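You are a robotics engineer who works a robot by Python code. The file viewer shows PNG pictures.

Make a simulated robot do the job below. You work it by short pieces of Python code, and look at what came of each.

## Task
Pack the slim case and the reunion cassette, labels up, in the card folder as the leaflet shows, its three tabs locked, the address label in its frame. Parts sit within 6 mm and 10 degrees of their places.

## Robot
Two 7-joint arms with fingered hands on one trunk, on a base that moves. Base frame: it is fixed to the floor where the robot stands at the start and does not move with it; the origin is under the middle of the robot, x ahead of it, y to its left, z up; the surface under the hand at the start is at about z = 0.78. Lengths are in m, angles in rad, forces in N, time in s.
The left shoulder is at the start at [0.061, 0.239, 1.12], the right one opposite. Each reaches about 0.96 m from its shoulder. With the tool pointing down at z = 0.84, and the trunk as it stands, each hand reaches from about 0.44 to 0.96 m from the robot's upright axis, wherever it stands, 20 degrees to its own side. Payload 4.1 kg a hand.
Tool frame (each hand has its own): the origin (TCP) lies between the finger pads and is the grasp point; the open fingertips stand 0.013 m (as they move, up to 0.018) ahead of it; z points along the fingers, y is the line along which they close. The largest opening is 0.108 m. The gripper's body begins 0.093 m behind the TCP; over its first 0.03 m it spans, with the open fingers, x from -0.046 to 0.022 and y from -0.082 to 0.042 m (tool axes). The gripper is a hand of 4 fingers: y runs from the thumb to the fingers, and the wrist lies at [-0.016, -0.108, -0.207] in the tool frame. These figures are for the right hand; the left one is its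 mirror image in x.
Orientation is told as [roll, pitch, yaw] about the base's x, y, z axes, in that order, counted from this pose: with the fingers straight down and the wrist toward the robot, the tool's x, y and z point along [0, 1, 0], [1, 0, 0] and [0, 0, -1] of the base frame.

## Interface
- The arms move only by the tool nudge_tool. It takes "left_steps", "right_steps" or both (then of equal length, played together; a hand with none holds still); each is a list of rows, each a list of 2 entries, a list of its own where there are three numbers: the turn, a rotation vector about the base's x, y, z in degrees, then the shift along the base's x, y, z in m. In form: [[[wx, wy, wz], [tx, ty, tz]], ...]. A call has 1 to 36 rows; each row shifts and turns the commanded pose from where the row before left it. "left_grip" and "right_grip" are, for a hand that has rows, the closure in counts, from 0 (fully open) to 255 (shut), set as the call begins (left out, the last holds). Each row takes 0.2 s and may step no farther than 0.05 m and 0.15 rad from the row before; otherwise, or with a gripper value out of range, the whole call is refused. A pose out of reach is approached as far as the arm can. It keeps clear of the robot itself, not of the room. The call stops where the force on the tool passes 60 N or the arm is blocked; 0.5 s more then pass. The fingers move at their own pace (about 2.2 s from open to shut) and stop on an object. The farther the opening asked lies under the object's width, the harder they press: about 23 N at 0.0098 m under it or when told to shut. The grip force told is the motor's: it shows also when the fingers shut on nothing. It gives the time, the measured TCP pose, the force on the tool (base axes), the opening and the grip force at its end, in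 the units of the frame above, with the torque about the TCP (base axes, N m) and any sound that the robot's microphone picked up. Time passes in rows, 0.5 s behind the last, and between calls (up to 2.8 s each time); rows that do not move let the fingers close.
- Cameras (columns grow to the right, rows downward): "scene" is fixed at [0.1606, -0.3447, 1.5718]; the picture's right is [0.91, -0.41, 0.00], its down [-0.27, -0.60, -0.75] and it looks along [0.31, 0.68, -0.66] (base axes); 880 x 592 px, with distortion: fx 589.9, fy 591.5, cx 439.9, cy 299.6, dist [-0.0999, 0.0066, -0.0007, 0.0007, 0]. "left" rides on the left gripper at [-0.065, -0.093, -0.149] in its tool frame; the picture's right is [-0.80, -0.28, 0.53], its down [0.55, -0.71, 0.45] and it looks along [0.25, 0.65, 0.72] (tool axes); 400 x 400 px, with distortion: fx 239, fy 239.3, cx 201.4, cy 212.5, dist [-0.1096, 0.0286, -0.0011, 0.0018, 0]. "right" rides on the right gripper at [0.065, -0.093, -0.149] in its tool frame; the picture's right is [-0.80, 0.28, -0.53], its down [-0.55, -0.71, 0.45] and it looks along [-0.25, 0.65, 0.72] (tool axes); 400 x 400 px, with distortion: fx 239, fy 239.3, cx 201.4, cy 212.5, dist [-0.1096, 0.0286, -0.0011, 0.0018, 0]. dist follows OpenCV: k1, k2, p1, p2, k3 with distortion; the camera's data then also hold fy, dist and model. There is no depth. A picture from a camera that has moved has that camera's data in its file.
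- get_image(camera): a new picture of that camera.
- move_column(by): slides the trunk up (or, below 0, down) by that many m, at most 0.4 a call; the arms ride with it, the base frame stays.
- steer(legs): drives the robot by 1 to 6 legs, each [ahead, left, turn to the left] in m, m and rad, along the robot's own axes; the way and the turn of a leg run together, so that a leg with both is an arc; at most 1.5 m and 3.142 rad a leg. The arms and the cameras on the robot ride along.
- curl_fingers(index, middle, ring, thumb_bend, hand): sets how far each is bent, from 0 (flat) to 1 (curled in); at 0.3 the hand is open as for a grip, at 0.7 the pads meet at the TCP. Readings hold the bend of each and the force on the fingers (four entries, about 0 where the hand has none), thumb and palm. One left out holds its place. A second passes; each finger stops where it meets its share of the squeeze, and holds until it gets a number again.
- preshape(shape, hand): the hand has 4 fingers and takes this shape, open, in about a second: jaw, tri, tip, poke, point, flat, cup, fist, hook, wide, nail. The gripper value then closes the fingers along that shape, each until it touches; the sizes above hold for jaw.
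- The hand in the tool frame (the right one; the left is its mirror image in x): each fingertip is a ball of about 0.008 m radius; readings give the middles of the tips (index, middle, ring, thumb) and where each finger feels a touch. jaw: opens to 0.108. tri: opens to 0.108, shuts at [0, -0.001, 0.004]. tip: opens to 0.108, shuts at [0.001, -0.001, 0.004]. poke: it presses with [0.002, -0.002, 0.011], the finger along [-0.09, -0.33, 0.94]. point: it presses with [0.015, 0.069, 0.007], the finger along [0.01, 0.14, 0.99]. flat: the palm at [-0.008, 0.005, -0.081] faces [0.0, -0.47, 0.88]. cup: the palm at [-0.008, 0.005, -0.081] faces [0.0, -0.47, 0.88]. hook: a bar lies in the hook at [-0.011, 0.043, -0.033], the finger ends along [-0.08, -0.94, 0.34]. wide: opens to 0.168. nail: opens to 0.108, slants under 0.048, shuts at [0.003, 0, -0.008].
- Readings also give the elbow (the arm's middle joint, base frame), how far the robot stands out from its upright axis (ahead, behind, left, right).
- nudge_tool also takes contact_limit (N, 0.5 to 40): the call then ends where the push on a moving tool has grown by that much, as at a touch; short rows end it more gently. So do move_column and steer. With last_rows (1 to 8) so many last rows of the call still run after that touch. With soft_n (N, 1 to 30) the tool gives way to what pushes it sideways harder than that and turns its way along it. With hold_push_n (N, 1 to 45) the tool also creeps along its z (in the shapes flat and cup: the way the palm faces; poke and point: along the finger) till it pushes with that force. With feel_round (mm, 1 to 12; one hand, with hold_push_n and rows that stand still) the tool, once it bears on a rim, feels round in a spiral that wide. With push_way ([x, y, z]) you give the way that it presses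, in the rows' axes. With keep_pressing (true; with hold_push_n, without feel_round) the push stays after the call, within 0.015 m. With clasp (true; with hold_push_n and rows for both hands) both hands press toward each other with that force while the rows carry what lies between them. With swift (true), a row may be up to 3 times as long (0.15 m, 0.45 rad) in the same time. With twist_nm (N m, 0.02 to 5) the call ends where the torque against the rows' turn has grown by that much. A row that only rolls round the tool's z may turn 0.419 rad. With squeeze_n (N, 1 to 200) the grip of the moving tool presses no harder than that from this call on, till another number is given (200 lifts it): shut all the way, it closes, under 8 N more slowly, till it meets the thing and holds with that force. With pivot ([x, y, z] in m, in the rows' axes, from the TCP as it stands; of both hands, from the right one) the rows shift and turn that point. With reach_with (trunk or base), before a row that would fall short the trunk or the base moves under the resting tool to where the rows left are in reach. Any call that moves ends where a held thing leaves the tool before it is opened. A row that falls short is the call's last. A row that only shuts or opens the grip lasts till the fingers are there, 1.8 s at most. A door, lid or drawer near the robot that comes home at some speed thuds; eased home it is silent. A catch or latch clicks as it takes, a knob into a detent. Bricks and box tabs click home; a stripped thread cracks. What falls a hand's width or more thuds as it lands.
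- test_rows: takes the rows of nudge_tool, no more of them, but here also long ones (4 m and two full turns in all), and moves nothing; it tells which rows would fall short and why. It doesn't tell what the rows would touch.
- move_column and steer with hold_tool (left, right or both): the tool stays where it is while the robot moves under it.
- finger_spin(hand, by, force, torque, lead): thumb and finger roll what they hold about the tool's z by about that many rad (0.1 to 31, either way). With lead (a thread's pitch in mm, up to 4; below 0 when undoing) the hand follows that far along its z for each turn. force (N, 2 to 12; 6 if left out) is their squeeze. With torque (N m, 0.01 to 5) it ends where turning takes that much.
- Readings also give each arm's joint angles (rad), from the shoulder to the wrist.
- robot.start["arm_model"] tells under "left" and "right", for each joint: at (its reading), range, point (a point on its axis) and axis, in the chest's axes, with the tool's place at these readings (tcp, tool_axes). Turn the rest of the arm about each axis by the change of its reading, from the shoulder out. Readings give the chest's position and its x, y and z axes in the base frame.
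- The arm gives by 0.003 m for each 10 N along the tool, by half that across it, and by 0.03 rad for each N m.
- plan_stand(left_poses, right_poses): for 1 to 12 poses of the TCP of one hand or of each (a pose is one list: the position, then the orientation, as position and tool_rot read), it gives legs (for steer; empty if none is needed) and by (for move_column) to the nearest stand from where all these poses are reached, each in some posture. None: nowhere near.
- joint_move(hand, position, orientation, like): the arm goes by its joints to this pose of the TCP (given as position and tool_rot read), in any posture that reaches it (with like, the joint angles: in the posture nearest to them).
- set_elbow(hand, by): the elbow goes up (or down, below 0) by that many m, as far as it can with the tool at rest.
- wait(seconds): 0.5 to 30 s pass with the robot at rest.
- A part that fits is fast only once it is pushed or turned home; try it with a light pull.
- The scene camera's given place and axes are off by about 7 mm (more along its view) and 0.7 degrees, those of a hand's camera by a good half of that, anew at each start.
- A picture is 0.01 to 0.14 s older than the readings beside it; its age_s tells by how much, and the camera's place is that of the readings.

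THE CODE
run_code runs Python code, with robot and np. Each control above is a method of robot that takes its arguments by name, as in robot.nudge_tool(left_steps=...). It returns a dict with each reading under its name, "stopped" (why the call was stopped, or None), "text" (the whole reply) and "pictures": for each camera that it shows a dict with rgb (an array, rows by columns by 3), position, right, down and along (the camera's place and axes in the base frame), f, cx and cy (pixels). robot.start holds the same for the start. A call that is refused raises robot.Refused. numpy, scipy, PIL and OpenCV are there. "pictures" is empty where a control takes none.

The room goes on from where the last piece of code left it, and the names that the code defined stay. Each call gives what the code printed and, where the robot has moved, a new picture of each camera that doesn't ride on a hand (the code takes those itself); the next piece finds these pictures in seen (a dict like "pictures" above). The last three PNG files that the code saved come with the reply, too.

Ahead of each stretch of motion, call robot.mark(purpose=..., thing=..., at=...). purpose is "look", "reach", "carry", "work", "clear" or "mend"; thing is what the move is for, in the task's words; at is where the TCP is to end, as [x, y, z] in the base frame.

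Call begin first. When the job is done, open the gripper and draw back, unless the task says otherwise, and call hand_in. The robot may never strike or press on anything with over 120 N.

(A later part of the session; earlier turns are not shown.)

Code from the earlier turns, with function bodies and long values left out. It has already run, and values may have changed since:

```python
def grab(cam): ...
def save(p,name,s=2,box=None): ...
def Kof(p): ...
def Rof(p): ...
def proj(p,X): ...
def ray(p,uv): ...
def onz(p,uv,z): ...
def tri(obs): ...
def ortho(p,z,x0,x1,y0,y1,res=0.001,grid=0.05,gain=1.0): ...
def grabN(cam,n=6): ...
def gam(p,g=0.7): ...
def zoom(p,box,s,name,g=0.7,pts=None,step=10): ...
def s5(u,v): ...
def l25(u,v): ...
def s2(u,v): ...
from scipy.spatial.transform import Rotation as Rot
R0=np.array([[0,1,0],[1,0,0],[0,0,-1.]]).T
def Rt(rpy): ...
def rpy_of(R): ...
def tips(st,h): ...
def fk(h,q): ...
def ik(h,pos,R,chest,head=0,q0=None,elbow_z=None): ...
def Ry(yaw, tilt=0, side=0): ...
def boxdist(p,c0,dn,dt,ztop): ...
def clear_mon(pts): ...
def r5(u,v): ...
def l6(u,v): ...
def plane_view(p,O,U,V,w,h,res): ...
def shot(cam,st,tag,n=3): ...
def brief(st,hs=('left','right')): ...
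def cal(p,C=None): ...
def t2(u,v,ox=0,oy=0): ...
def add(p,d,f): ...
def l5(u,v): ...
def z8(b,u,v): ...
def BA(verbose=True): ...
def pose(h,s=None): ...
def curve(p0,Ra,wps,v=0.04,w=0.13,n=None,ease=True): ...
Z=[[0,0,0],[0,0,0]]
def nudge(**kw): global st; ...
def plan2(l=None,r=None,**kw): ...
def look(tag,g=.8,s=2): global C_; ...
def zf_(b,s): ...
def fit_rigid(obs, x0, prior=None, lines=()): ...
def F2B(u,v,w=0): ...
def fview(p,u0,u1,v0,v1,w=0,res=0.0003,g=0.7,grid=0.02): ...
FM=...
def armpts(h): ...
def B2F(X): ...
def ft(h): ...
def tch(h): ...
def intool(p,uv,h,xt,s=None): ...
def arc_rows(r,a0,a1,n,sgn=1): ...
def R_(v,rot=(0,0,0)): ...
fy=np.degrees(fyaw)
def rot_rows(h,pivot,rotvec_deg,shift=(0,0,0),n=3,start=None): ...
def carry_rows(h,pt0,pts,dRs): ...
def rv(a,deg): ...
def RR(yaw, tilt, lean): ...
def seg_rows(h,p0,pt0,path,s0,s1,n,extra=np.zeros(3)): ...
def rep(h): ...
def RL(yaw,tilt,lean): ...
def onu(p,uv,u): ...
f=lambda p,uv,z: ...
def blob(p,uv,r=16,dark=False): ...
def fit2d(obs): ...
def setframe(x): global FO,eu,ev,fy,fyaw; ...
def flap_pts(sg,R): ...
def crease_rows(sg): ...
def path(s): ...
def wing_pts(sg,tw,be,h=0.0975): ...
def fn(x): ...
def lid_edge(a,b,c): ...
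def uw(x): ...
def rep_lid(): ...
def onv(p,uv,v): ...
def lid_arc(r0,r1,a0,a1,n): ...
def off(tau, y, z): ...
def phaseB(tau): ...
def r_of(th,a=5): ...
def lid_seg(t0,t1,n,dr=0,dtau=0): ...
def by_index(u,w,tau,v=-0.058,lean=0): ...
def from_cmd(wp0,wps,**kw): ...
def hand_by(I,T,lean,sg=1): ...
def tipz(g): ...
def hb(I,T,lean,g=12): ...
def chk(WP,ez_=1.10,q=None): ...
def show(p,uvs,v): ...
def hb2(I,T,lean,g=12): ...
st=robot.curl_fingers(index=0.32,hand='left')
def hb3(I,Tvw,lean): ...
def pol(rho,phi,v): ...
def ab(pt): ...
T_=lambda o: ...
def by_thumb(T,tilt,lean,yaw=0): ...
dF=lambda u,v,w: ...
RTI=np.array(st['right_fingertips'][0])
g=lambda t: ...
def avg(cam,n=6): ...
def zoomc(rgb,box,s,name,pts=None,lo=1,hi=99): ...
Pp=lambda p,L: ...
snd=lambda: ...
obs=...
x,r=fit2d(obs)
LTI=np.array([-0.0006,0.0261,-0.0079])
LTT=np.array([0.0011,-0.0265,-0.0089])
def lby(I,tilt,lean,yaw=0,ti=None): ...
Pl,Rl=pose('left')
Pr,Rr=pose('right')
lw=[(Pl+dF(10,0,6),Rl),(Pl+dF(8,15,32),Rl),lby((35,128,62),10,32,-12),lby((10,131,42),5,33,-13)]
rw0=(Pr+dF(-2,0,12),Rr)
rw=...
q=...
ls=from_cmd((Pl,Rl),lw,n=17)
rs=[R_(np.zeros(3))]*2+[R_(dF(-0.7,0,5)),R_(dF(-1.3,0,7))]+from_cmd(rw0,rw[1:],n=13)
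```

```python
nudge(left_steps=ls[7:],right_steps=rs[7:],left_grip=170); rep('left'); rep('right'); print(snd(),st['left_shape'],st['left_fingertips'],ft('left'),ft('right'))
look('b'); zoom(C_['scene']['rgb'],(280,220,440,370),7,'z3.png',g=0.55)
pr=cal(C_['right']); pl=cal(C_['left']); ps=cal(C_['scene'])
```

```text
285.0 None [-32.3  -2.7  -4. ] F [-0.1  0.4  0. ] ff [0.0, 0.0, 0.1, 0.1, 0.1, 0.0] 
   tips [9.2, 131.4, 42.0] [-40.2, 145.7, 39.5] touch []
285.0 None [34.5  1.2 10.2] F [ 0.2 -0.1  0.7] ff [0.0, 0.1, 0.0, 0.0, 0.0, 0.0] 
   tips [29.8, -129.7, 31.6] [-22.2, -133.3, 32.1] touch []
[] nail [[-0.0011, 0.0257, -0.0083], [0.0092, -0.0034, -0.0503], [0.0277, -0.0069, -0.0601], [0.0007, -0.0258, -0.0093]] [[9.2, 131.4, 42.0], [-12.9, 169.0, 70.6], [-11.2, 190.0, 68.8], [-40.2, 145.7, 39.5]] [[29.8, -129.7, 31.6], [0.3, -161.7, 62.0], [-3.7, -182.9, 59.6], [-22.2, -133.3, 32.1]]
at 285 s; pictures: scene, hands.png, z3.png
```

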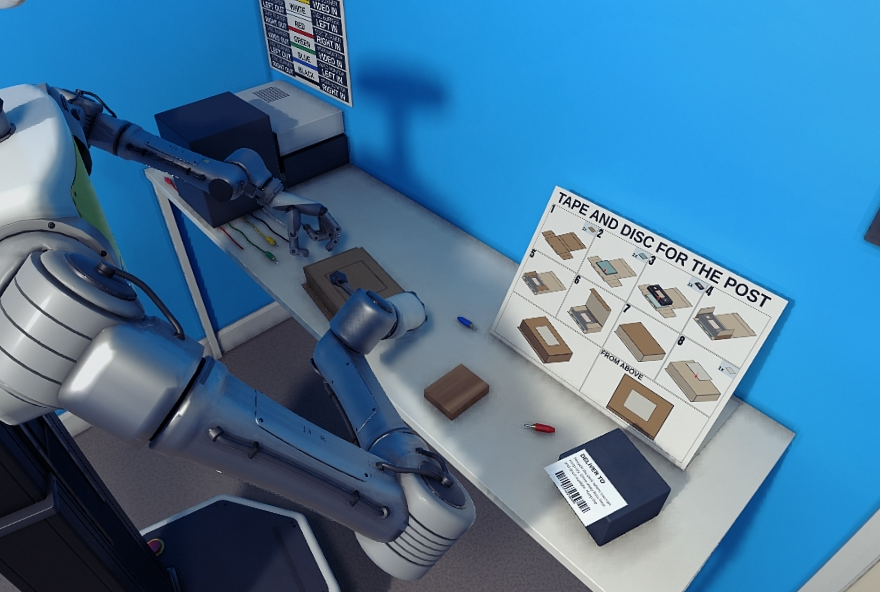

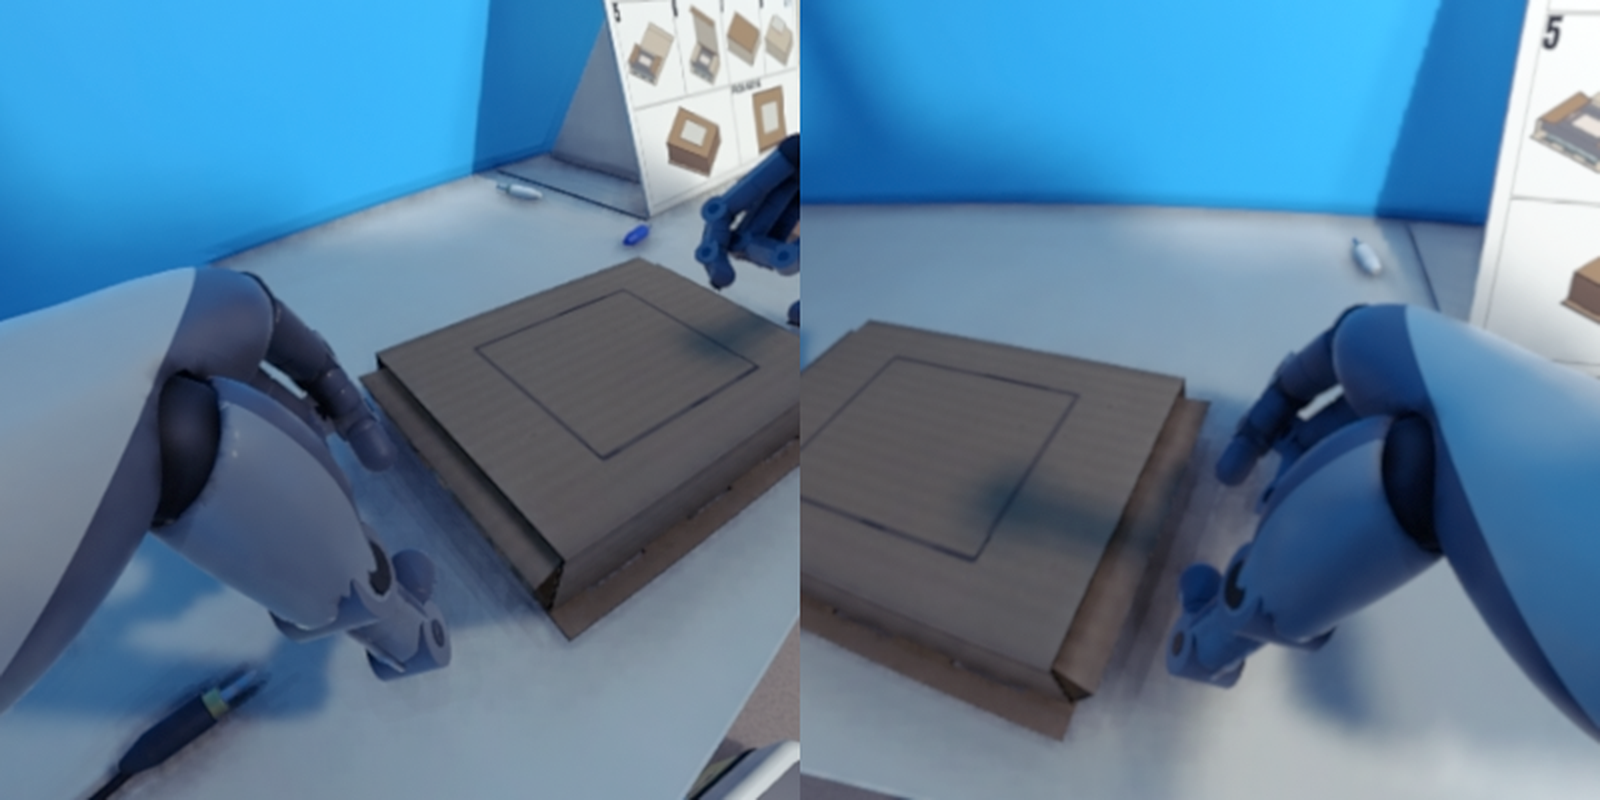

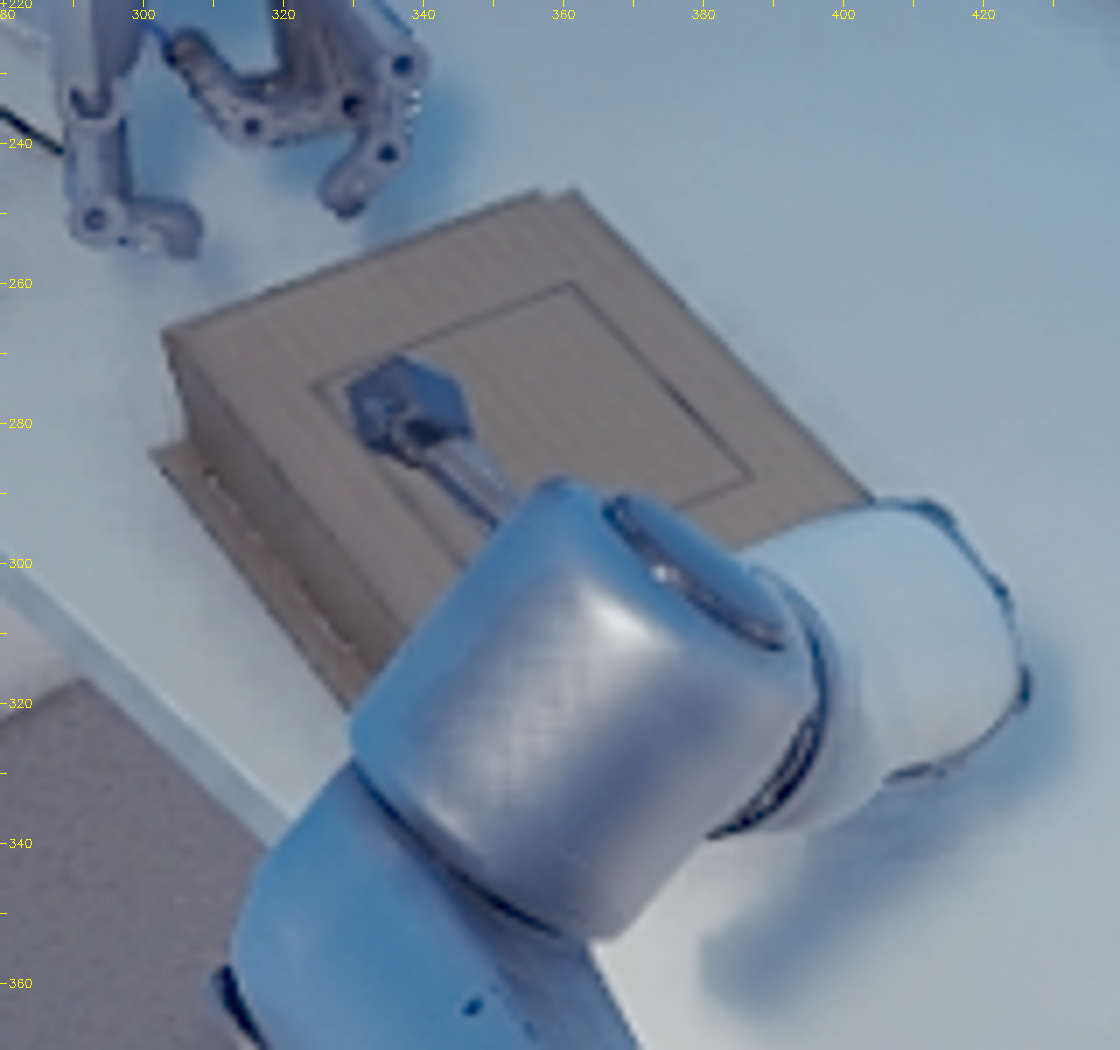

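```python
RTT=np.array(st['right_fingertips'][3]); LTI=np.array(st['left_fingertips'][0])
lw=[lby((6,123,27),5,33,-13),lby((4,113,25),5,33,-13),lby((4,100.5,26),5,33,-13)]
rw=[by_thumb((-23,-124,26),0,35,-2),by_thumb((-23,-114,25),0,35,-2),by_thumb((-23,-101.5,26),0,35,-2)]
for P,R in rw[-1:]: print((np.ravel(B2F(P+R@RTI))*1000).round(1))
robot.mark(purpose='work',thing='side walls of the card folder',at=rw[-1][0].tolist())
a=from_cmd(pose('left'),lw[:1],n=3,ease=False)+from_cmd(lw[0],lw[1:],n=6,ease=False); b=from_cmd(pose('right'),rw[:1],n=3,ease=False)+from_cmd(rw[0],rw[1:],n=6,ease=False)
nudge(left_steps=a,right_steps=b,contact_limit=14); rep('left'); rep('right'); print(snd())
look('b'); zoom(C_['scene']['rgb'],(280,220,440,370),7,'z3.png',g=0.55)
pr=cal(C_['right']); pl=cal(C_['left']); ps=cal(C_['scene'])
```

```text
[  29.  -100.4   25.5]
287.2 stopped in row 8 (right hand): the force on the tool changed by as much as was asked; the commanded pose now lies on the row's line, as far along as the tool got [-31.9  -3.   -2.8] F [-0.3  3.7  1. ] ff [3.3, 0.0, 0.0, 0.1, 0.1, 0.1] 
   tips [4.3, 117.0, 23.3] [-45.6, 131.0, 21.9] touch [[19.7, 112.6, 29.8], None, None, None]
287.2 stopped in row 8 (right hand): the force on the tool changed by as much as was asked; the commanded pose now lies on the row's line, as far along as the tool got [34.8  1.1  8. ] F [ 1.1 -2.2 -0.4] ff [0.7, 0.0, 0.1, 0.0, 1.2, 0.0] 
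   tips [28.8, -114.2, 24.3] [-22.6, -114.8, 25.8] touch [[29.0, -108.4, 26.3], None, None, [-22.8, -107.9, 27.8]]
[]
at 287 s; pictures: scene, hands.png, z3.png
```

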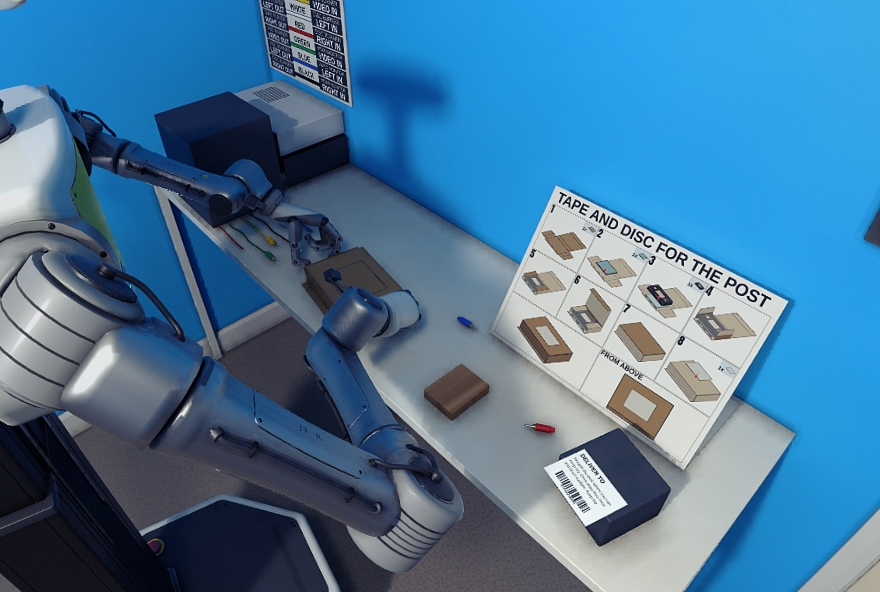

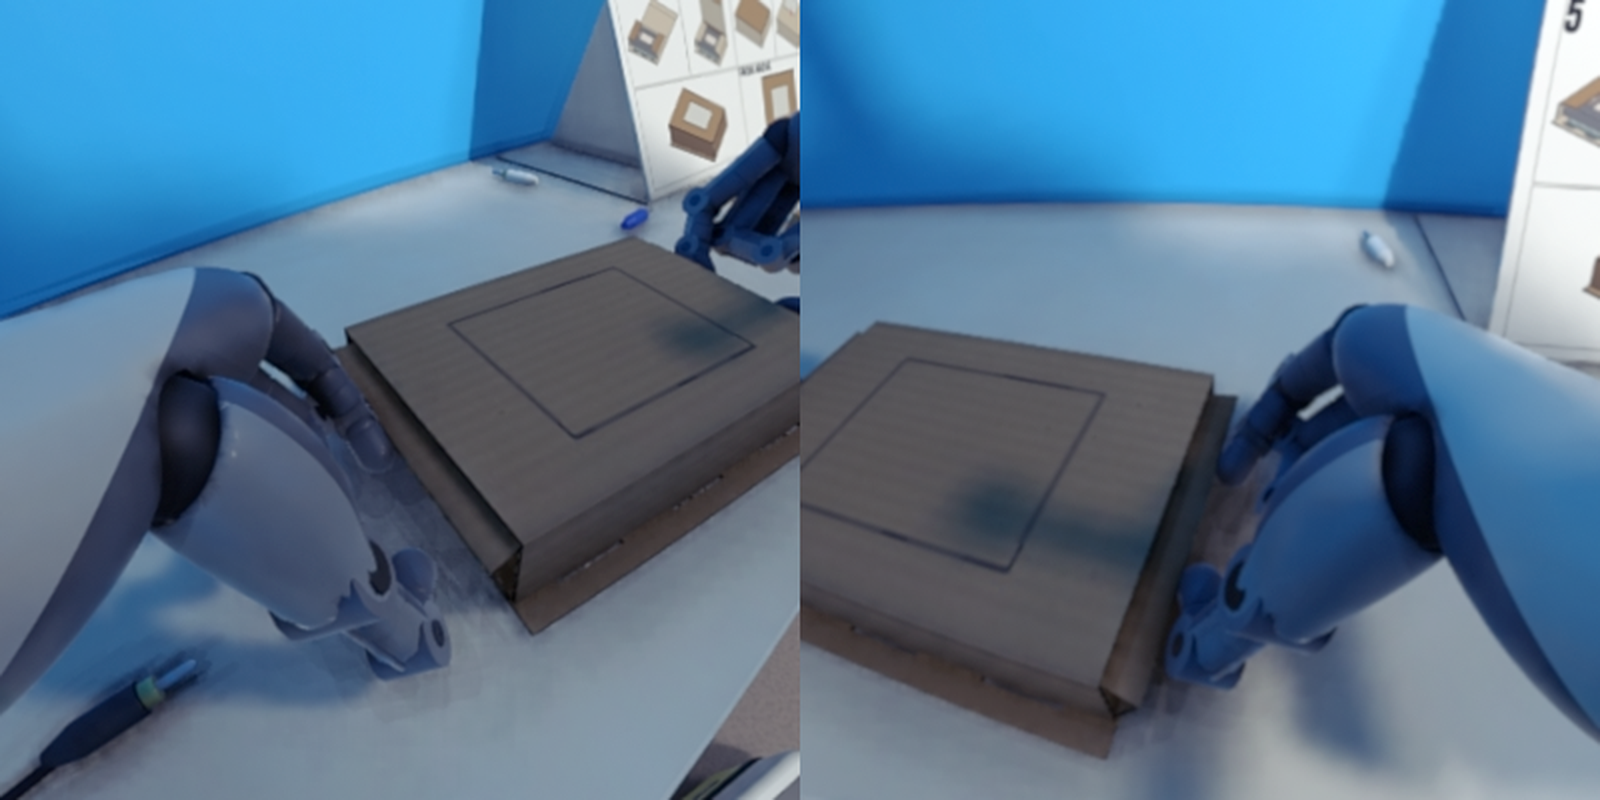

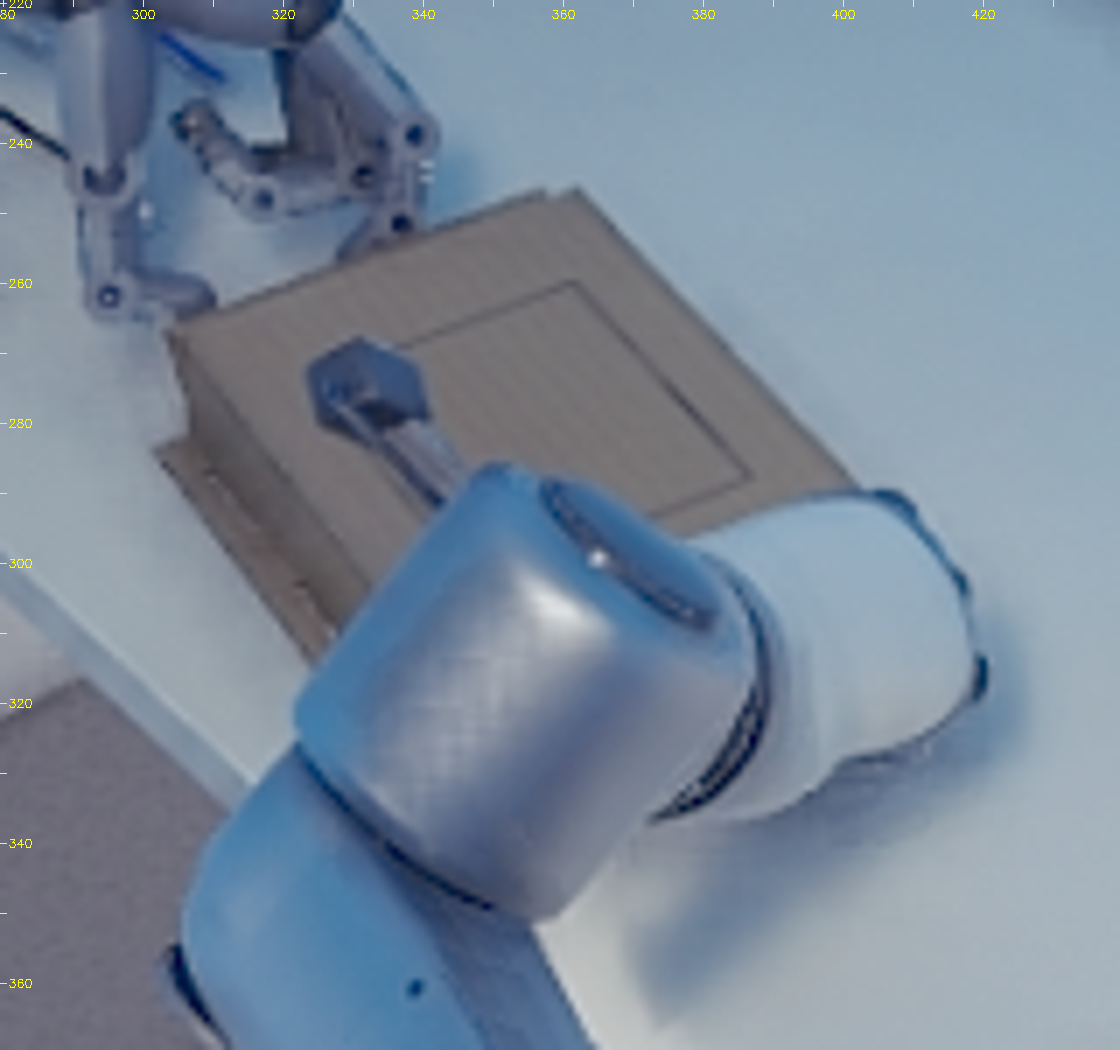

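```python
iml=avg('left',4); imr=avg('right',4)
zoomc(iml,(225,250,305,325),13,'z.png',hi=70)
zoomc(imr,(120,315,190,385),14,'z2.png',hi=70)
zoomc(imr,(185,175,235,225),14,'z3.png',hi=90)
```

```text
at 287 s; pictures: z.png, z2.png, z3.png
```

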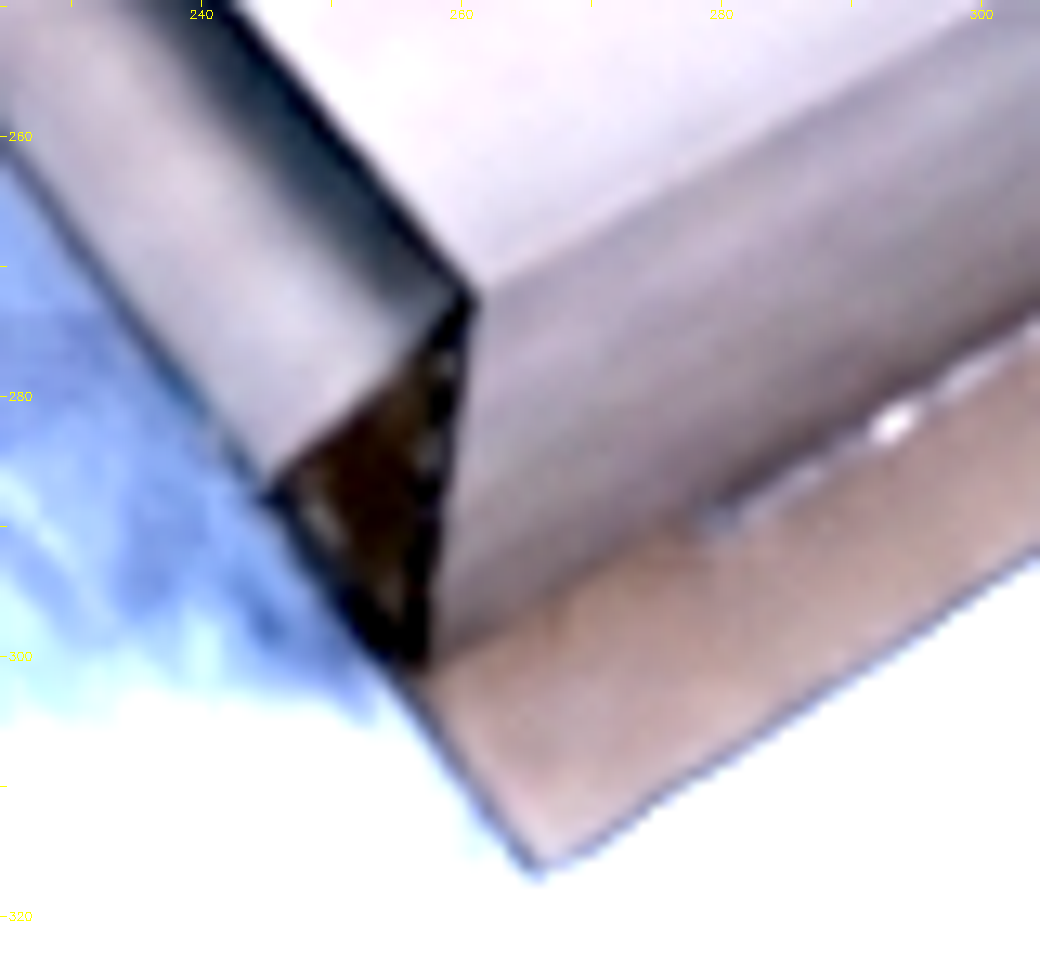

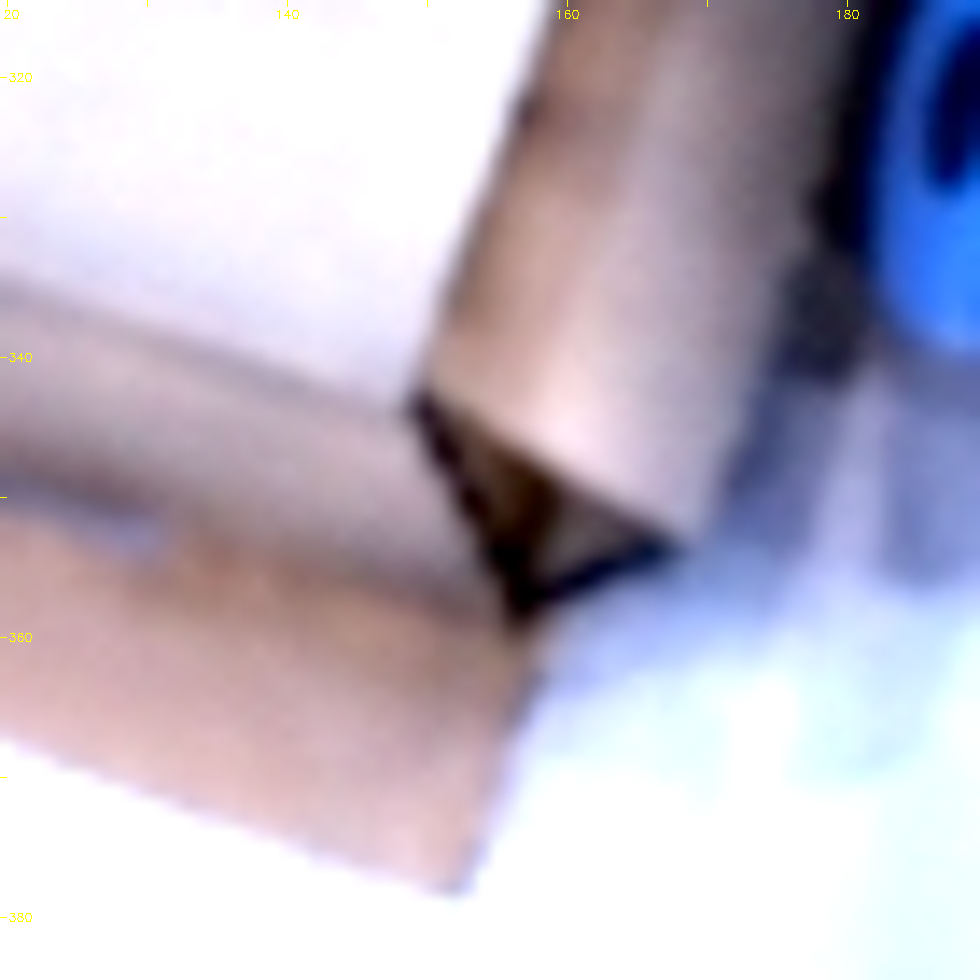

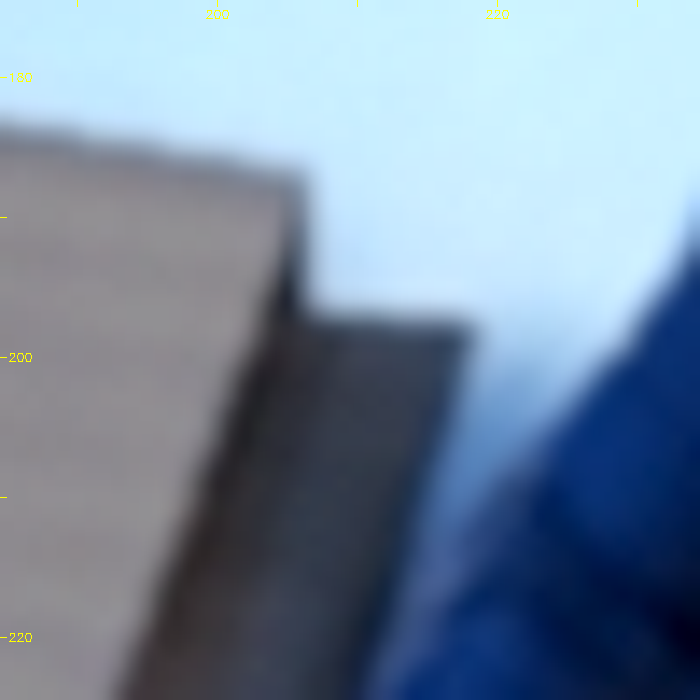

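```python
obs=[(C_['left'],FM['frL'],(265.8,316.8)),(C_['right'],FM['frR'],(152.3,378.3)),(C_['scene'],FM['frL'],(301.5,284))]
for o in obs: print(f(cal(o[0]),[o[2]],0.7825))
print('L: lid front',onv(pl,[(261.3,272.3)],0.0978),'lip foot',onv(pl,[(257.8,300.7)],0.0978),f(pl,[(257.8,300.7),(279,290)],0.783),'wall top',onu(pl,[(245,287.5)],-0.0645),'lid back',onv(pl,[(173,164.5)],0.0978))
print('R: lid front',onv(pr,[(148.3,343.7)],-0.0978),'lip foot',onv(pr,[(155.5,359)],-0.0978),f(pr,[(155.5,359),(130.5,353)],0.783),'wall top',onu(pr,[(168.7,353.7)],-0.0645),'lid back',onv(pr,[(206.3,186.7)],-0.0978),'wall top back',onu(pr,[(218.5,197.5)],0.0645))
fr=[T_([(pl,a),(pr,b)]) for a,b in [((224.5,162.5),(53,179.5)),((308,134),(151.3,197)),((377,173),(103.3,285.5))]]
print(fr)
print('lid back R',T_([(pl,(317,118.7)),(pr,(206.3,186.7))]),'lid back L',T_([(pl,(173,164.5)),(pr,(38.5,161.3)),(ps,(362.3,246.5))]),'lid front L',T_([(pl,(261.3,272.3)),(ps,(306.5,271.5))]))
```

```text
[[-76.7 100.   -0.5]]
[[-79.2 -96.9  -0.5]]
[[-76.4  98.4  -0.5]]
L: lid front [[-61.   97.8  33.3]] lip foot [[-64.9  97.8   0.2]] [[-64.9  97.7   0. ]
 [-66.3  79.5   0. ]] wall top [[-64.5 112.6  34.3]] lid back [[69.3 97.8 36.6]]
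R: lid front [[-66.1 -97.8  41.7]] lip foot [[-69.1 -97.8  12.9]] [[-67.7 -94.9   0. ]
 [-69.  -76.8   0. ]] wall top [[ -64.5 -105.7   17.6]] lid back [[ 63.1 -97.8  41. ]] wall top back [[  64.5 -108.7   29.1]]
[(array([45.5, 55.3, 36. ]), np.float64(0.9)), (array([ 44.2, -53.3,  36.9]), np.float64(0.6)), (array([-39.5, -53.7,  36.4]), np.float64(1.5))]
lid back R (array([ 68.8, -96.4,  35.9]), np.float64(0.2)) lid back L (array([71.2, 97.5, 35. ]), np.float64(1.8)) lid front L (array([-60.4,  95.7,  28.7]), np.float64(1.6))
at 287 s; pictures: none, as the robot has not moved
```

```python
def tipg(g,sg):
    y=np.interp(g,[12,140,170,182],[.0593,.033,.026,.0232]); z=np.interp(g,[12,90,135,170],[.004,.005,.002,-.0085]); xt=np.interp(g,[12,170],[.0072,0.001])*sg
    return np.array([0,y,z]),np.array([xt,-y,z])
def hbs(I,Tvw,lean,g,sg):
    ti,tt=tipg(g,sg); I=np.array(I,float); Tq=np.array([I[0]-2000*ti[1]*0.93,Tvw[0],Tvw[1]],float)
    for _ in range(12):
        _,R,_=hand_by(I,Tq,lean,sg); P=F2B(*(I/1000))-R@ti; Ta=np.ravel(B2F(P+R@tt))*1000
        Tq[1:]+=np.array(Tvw)-Ta[1:]; Tq[0]=Ta[0]
    return P,R,Ta.round(0)
WL=[hbs((45,130,28),(136,26),33,120,1),hbs((84,122,30),(130,26),33,95,1),hbs((85,102,30),(124,25),33,95,1),hbs((84,91,30),(121,24),33,95,1)]
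WR=[hbs((55,-127,28),(-128,27),34,120,-1),hbs((84,-120,30),(-127,26),33,95,-1),hbs((85,-100,30),(-122,25),33,95,-1),hbs((84,-89,30),(-119,24),33,95,-1)]
for h,W in (('left',WL),('right',WR)):
    q=np.array(st[h+'_joint angles']); sg=1 if h=='left' else -1
    for P,R,Ta in W:
        g=lambda t:(np.ravel(B2F(P+R@np.array(t)))*1000).round(0)
        q,e1,e2,pts=ik(h,P,R,np.array(st['chest position']),0.124,q,elbow_z=st[h+'_elbow'][2]); print(h,Ta,np.degrees(Rot.from_matrix(R@R0.T).as_euler('xyz')).round(0),q.round(2),round(e1,4),round(clear_mon(pts),3),'ringK',g([0.036*sg,0.03,-0.035]),'midK',g([0.01*sg,0.035,-0.03]),'cam',g([-0.065*sg,-0.093,-0.149]))
print((np.ravel(B2F(np.array([0.55,0.385,0.79])))*1000).round(0))
```

```text
left [-29. 136.  26.] [-33.  -0.   7.] [ 0.02  1.18 -0.63  2.04  0.77 -0.43  1.02] 0.0 0.11 ringK [ 40. 181.  40.] midK [ 44. 156.  50.] cam [-84. 164. 190.]
left [ -0. 130.  26.] [-33.  -1.   7.] [ 0.14  1.17 -0.71  1.97  0.8  -0.42  1.01] 0.0 0.102 ringK [ 74. 174.  43.] midK [ 78. 150.  53.] cam [-53. 159. 191.]
left [  3. 124.  25.] [-33.  -2.  -3.] [ 0.21  1.15 -0.68  1.94  1.19 -0.47  0.57] 0.0 0.097 ringK [ 84. 155.  43.] midK [ 83. 130.  53.] cam [-46. 162. 190.]
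left [  5. 121.  24.] [-33.  -3.  -9.] [ 0.25  1.14 -0.67  1.9   1.39 -0.51  0.34] 0.0 0.092 ringK [ 88. 144.  43.] midK [ 85. 119.  53.] cam [-42. 164. 188.]
right [ -19. -128.   27.] [34.  1.  9.] [ 0.62  0.54 -1.31  1.92  0.04 -0.96  1.85] 0.0 0.677 ringK [  47. -178.   39.] midK [  53. -154.   50.] cam [ -74. -156.  192.]
right [  -0. -127.   26.] [33. -1. 12.] [ 0.63  0.52 -1.25  1.86  0.11 -0.9   1.72] 0.0 0.681 ringK [  74. -172.   43.] midK [  77. -148.   53.] cam [ -53. -155.  191.]
right [   3. -122.   25.] [33. -2. 23.] [ 0.64  0.5  -1.2   1.82  0.29 -0.79  1.44] 0.0 0.69 ringK [  84. -153.   43.] midK [  83. -128.   53.] cam [ -46. -160.  190.]
right [   5. -119.   24.] [33. -3. 28.] [ 0.64  0.49 -1.17  1.79  0.41 -0.74  1.27] 0.0 0.693 ringK [  88. -142.   43.] midK [  85. -117.   53.] cam [ -42. -162.  188.]
[ 146. -198.    7.]
at 287 s; pictures: none, as the robot has not moved
```

```python
Pl,Rl=pose('left'); Pr,Rr=pose('right')
robot.mark(purpose='mend',thing='side walls of the card folder',at=WR[-1][0].tolist())
l0=(Pl+dF(14,16,12),Rl); r0=(Pr+dF(6,-16,12),Rr)
nudge(left_steps=from_cmd((Pl,Rl),[l0],n=3,ease=False),right_steps=from_cmd((Pr,Rr),[r0],n=3,ease=False))
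nudge(**plan2(l=[w[:2] for w in WL[1:]],r=[w[:2] for w in WR[1:]],v=0.011,w=0.05),left_grip=95,right_grip=95,squeeze_n=6); rep('left'); rep('right'); print(st['left_fingertips'],st['right_fingertips'],st['left_grip_width'],st['right_grip_width'])
look('b'); zoom(C_['scene']['rgb'],(280,200,460,370),6,'z3.png',g=0.55)
pr=cal(C_['right']); pl=cal(C_['left']); ps=cal(C_['scene'])
```

```text
291.0 None [-32.6  -2.6  -8.8] F [ 0.1  0.4 -1.1] ff [0.0, 0.0, 0.1, 0.0, 0.0, 0.1] 
   tips [82.1, 92.2, 32.5] [4.7, 122.7, 26.7] touch []
291.0 None [33.3 -2.6 28.5] F [-0.4 -0.5  0.5] ff [0.1, 0.0, 0.1, 0.1, 0.0, 0.0] 
   tips [83.4, -92.0, 32.7] [5.8, -121.7, 27.5] touch []
[[-0.0002, 0.0409, 0.0018], [0.0092, -0.0034, -0.0503], [0.0277, -0.0069, -0.0601], [0.0044, -0.0423, 0.0012]] [[-0.0003, 0.0408, 0.0016], [-0.0081, -0.0041, -0.0501], [-0.027, -0.0082, -0.06], [-0.0039, -0.0424, 0.001]] 0.0679 0.0679
at 291 s; pictures: scene, hands.png, z3.png
```

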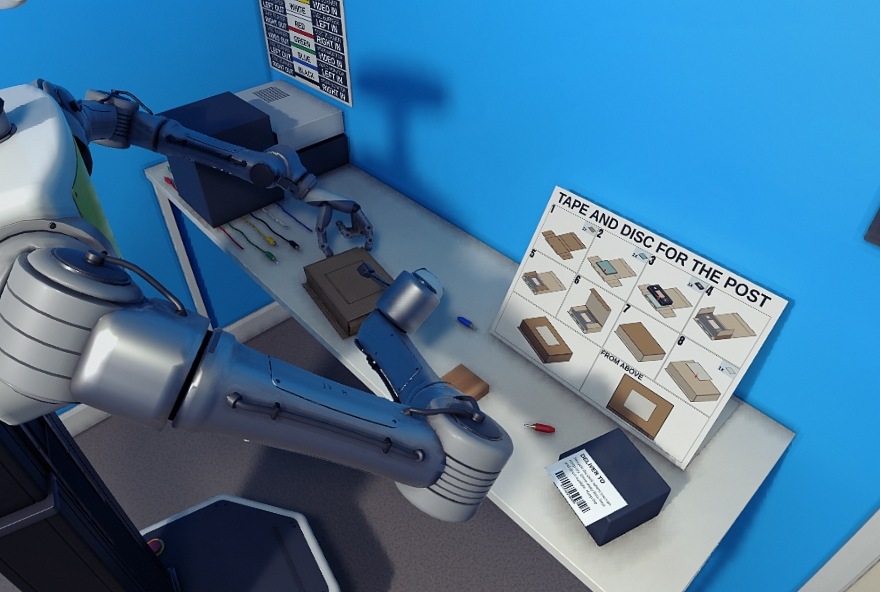

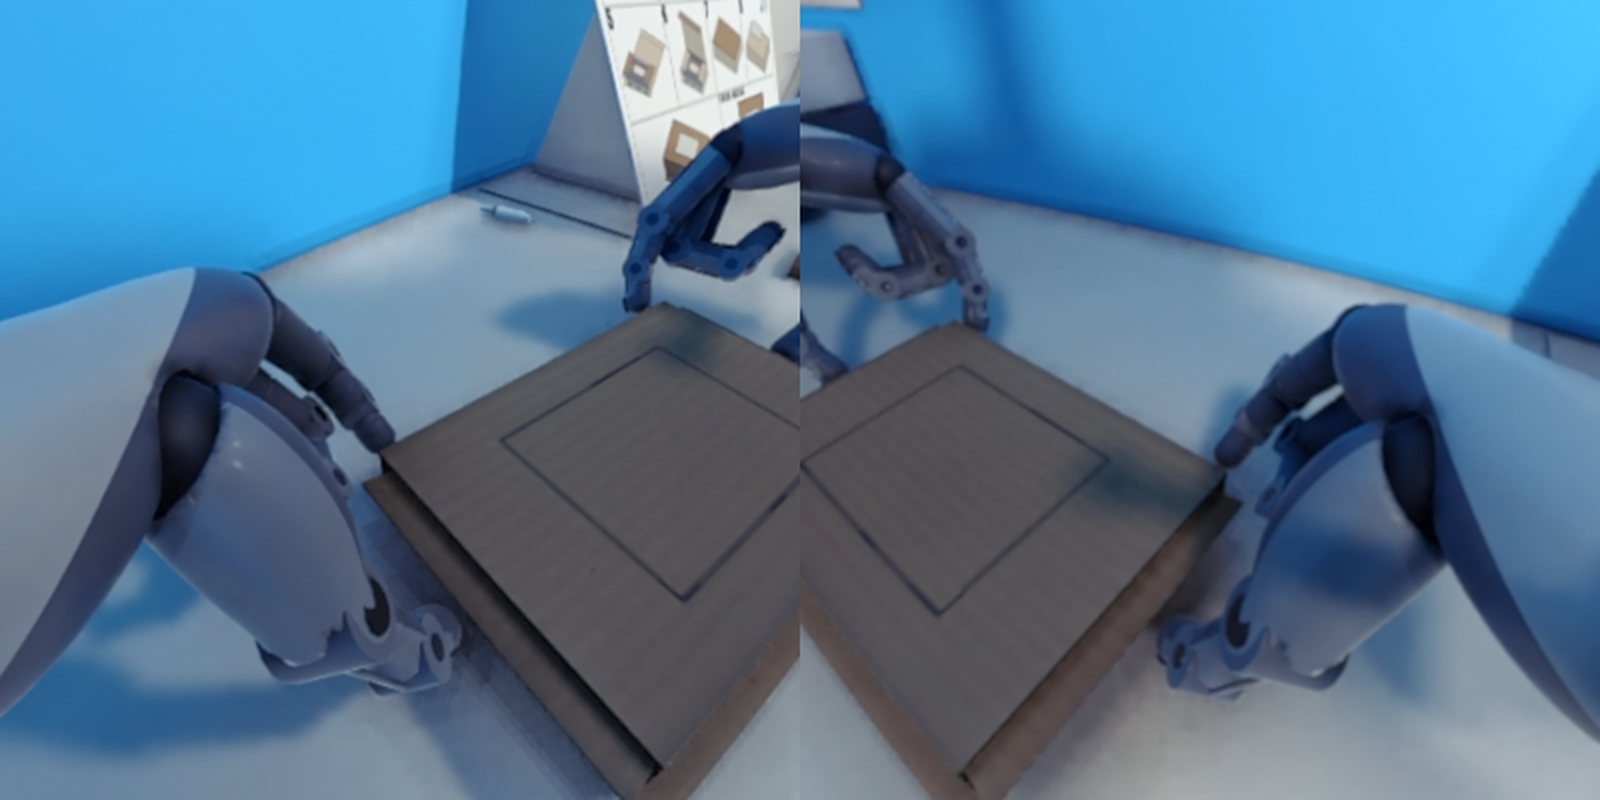

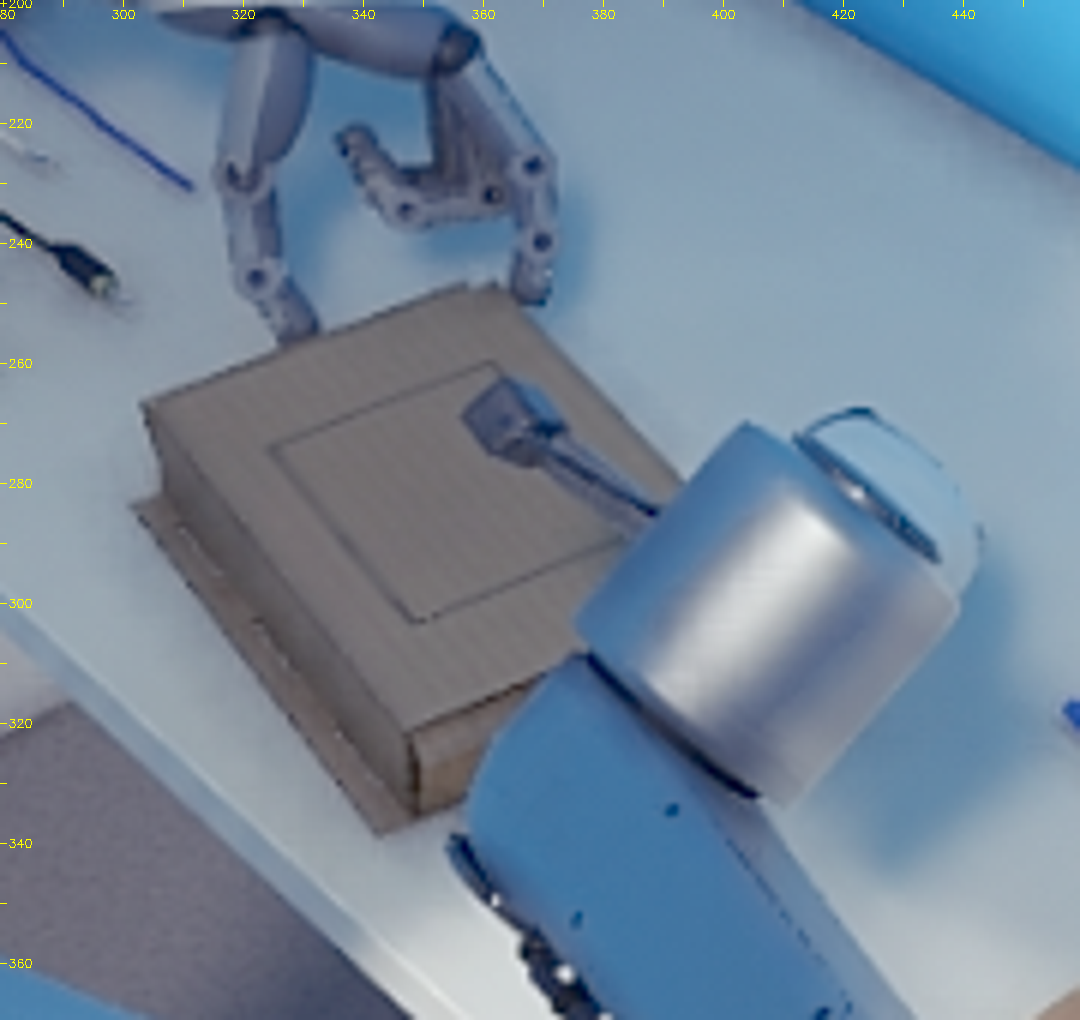

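```python
robot.mark(purpose='work',thing='side walls of the card folder',at=(pose('right')[0]+dF(-3,14,-3.5)).tolist())
nudge(left_steps=[R_(dF(-1.5,-3.5,-2)),R_(dF(-1,-3.5,-1.5)),R_(dF(0,-3.5,0)),R_(dF(0,-3,0))],right_steps=[R_(dF(-2,3.5,-2)),R_(dF(-1.5,3.5,-1.5)),R_(dF(0,3.5,0)),R_(dF(0,3,0))]); rep('left'); rep('right')
F1=np.array(st['right_contact_force'])
if np.linalg.norm(F1)<18:
    nudge(left_steps=[Z[0] if isinstance(Z[0][0],list) else Z]*4,right_steps=[Z[0] if isinstance(Z[0][0],list) else Z]*4,left_grip=135,right_grip=135,squeeze_n=6); rep('left'); rep('right')
print(snd(),st['left_grip_width'],st['right_grip_width'])
look('b'); zoom(C_['scene']['rgb'],(280,200,460,370),6,'z3.png',g=0.55)
pr=cal(C_['right']); pl=cal(C_['left']); ps=cal(C_['scene'])
```

```text
292.3 None [-32.5  -2.5  -9.3] F [-1.4 13.2  1.2] ff [0.0, 0.0, 0.0, 0.0, 11.9, 0.1] 
   tips [80.9, 82.6, 30.5] [2.5, 115.3, 25.0] touch [None, None, None, [2.5, 109.5, 27.3]]
292.3 None [33.1 -2.5 28.9] F [  2.5 -12.5  -0.2] ff [0.1, 0.1, 0.0, 0.0, 11.6, 0.0] 
   tips [81.9, -84.3, 27.3] [3.1, -116.2, 21.7] touch [None, None, None, [3.1, -108.8, 24.4]]
293.8 None [-32.6  -2.4  -9.5] F [-2.31 11.48 -0.05] ff [6.8, 0.1, 0.0, 0.1, 14.2, 0.1] 
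   tips [78.0, 84.5, 30.0] [5.0, 113.2, 25.2] touch [[73.3, 84.5, 29.5], None, None, [5.8, 108.3, 27.6]]
293.8 None [32.9 -2.7 28.7] F [  2.56 -11.49  -0.21] ff [6.7, 0.0, 0.0, 0.1, 13.6, 0.0] 
   tips [79.0, -87.2, 29.9] [6.6, -115.6, 23.7] touch [[74.0, -87.3, 30.7], None, None, [6.9, -108.8, 25.6]]
[] 0.0611 0.0602
at 294 s; pictures: scene, hands.png, z3.png
```

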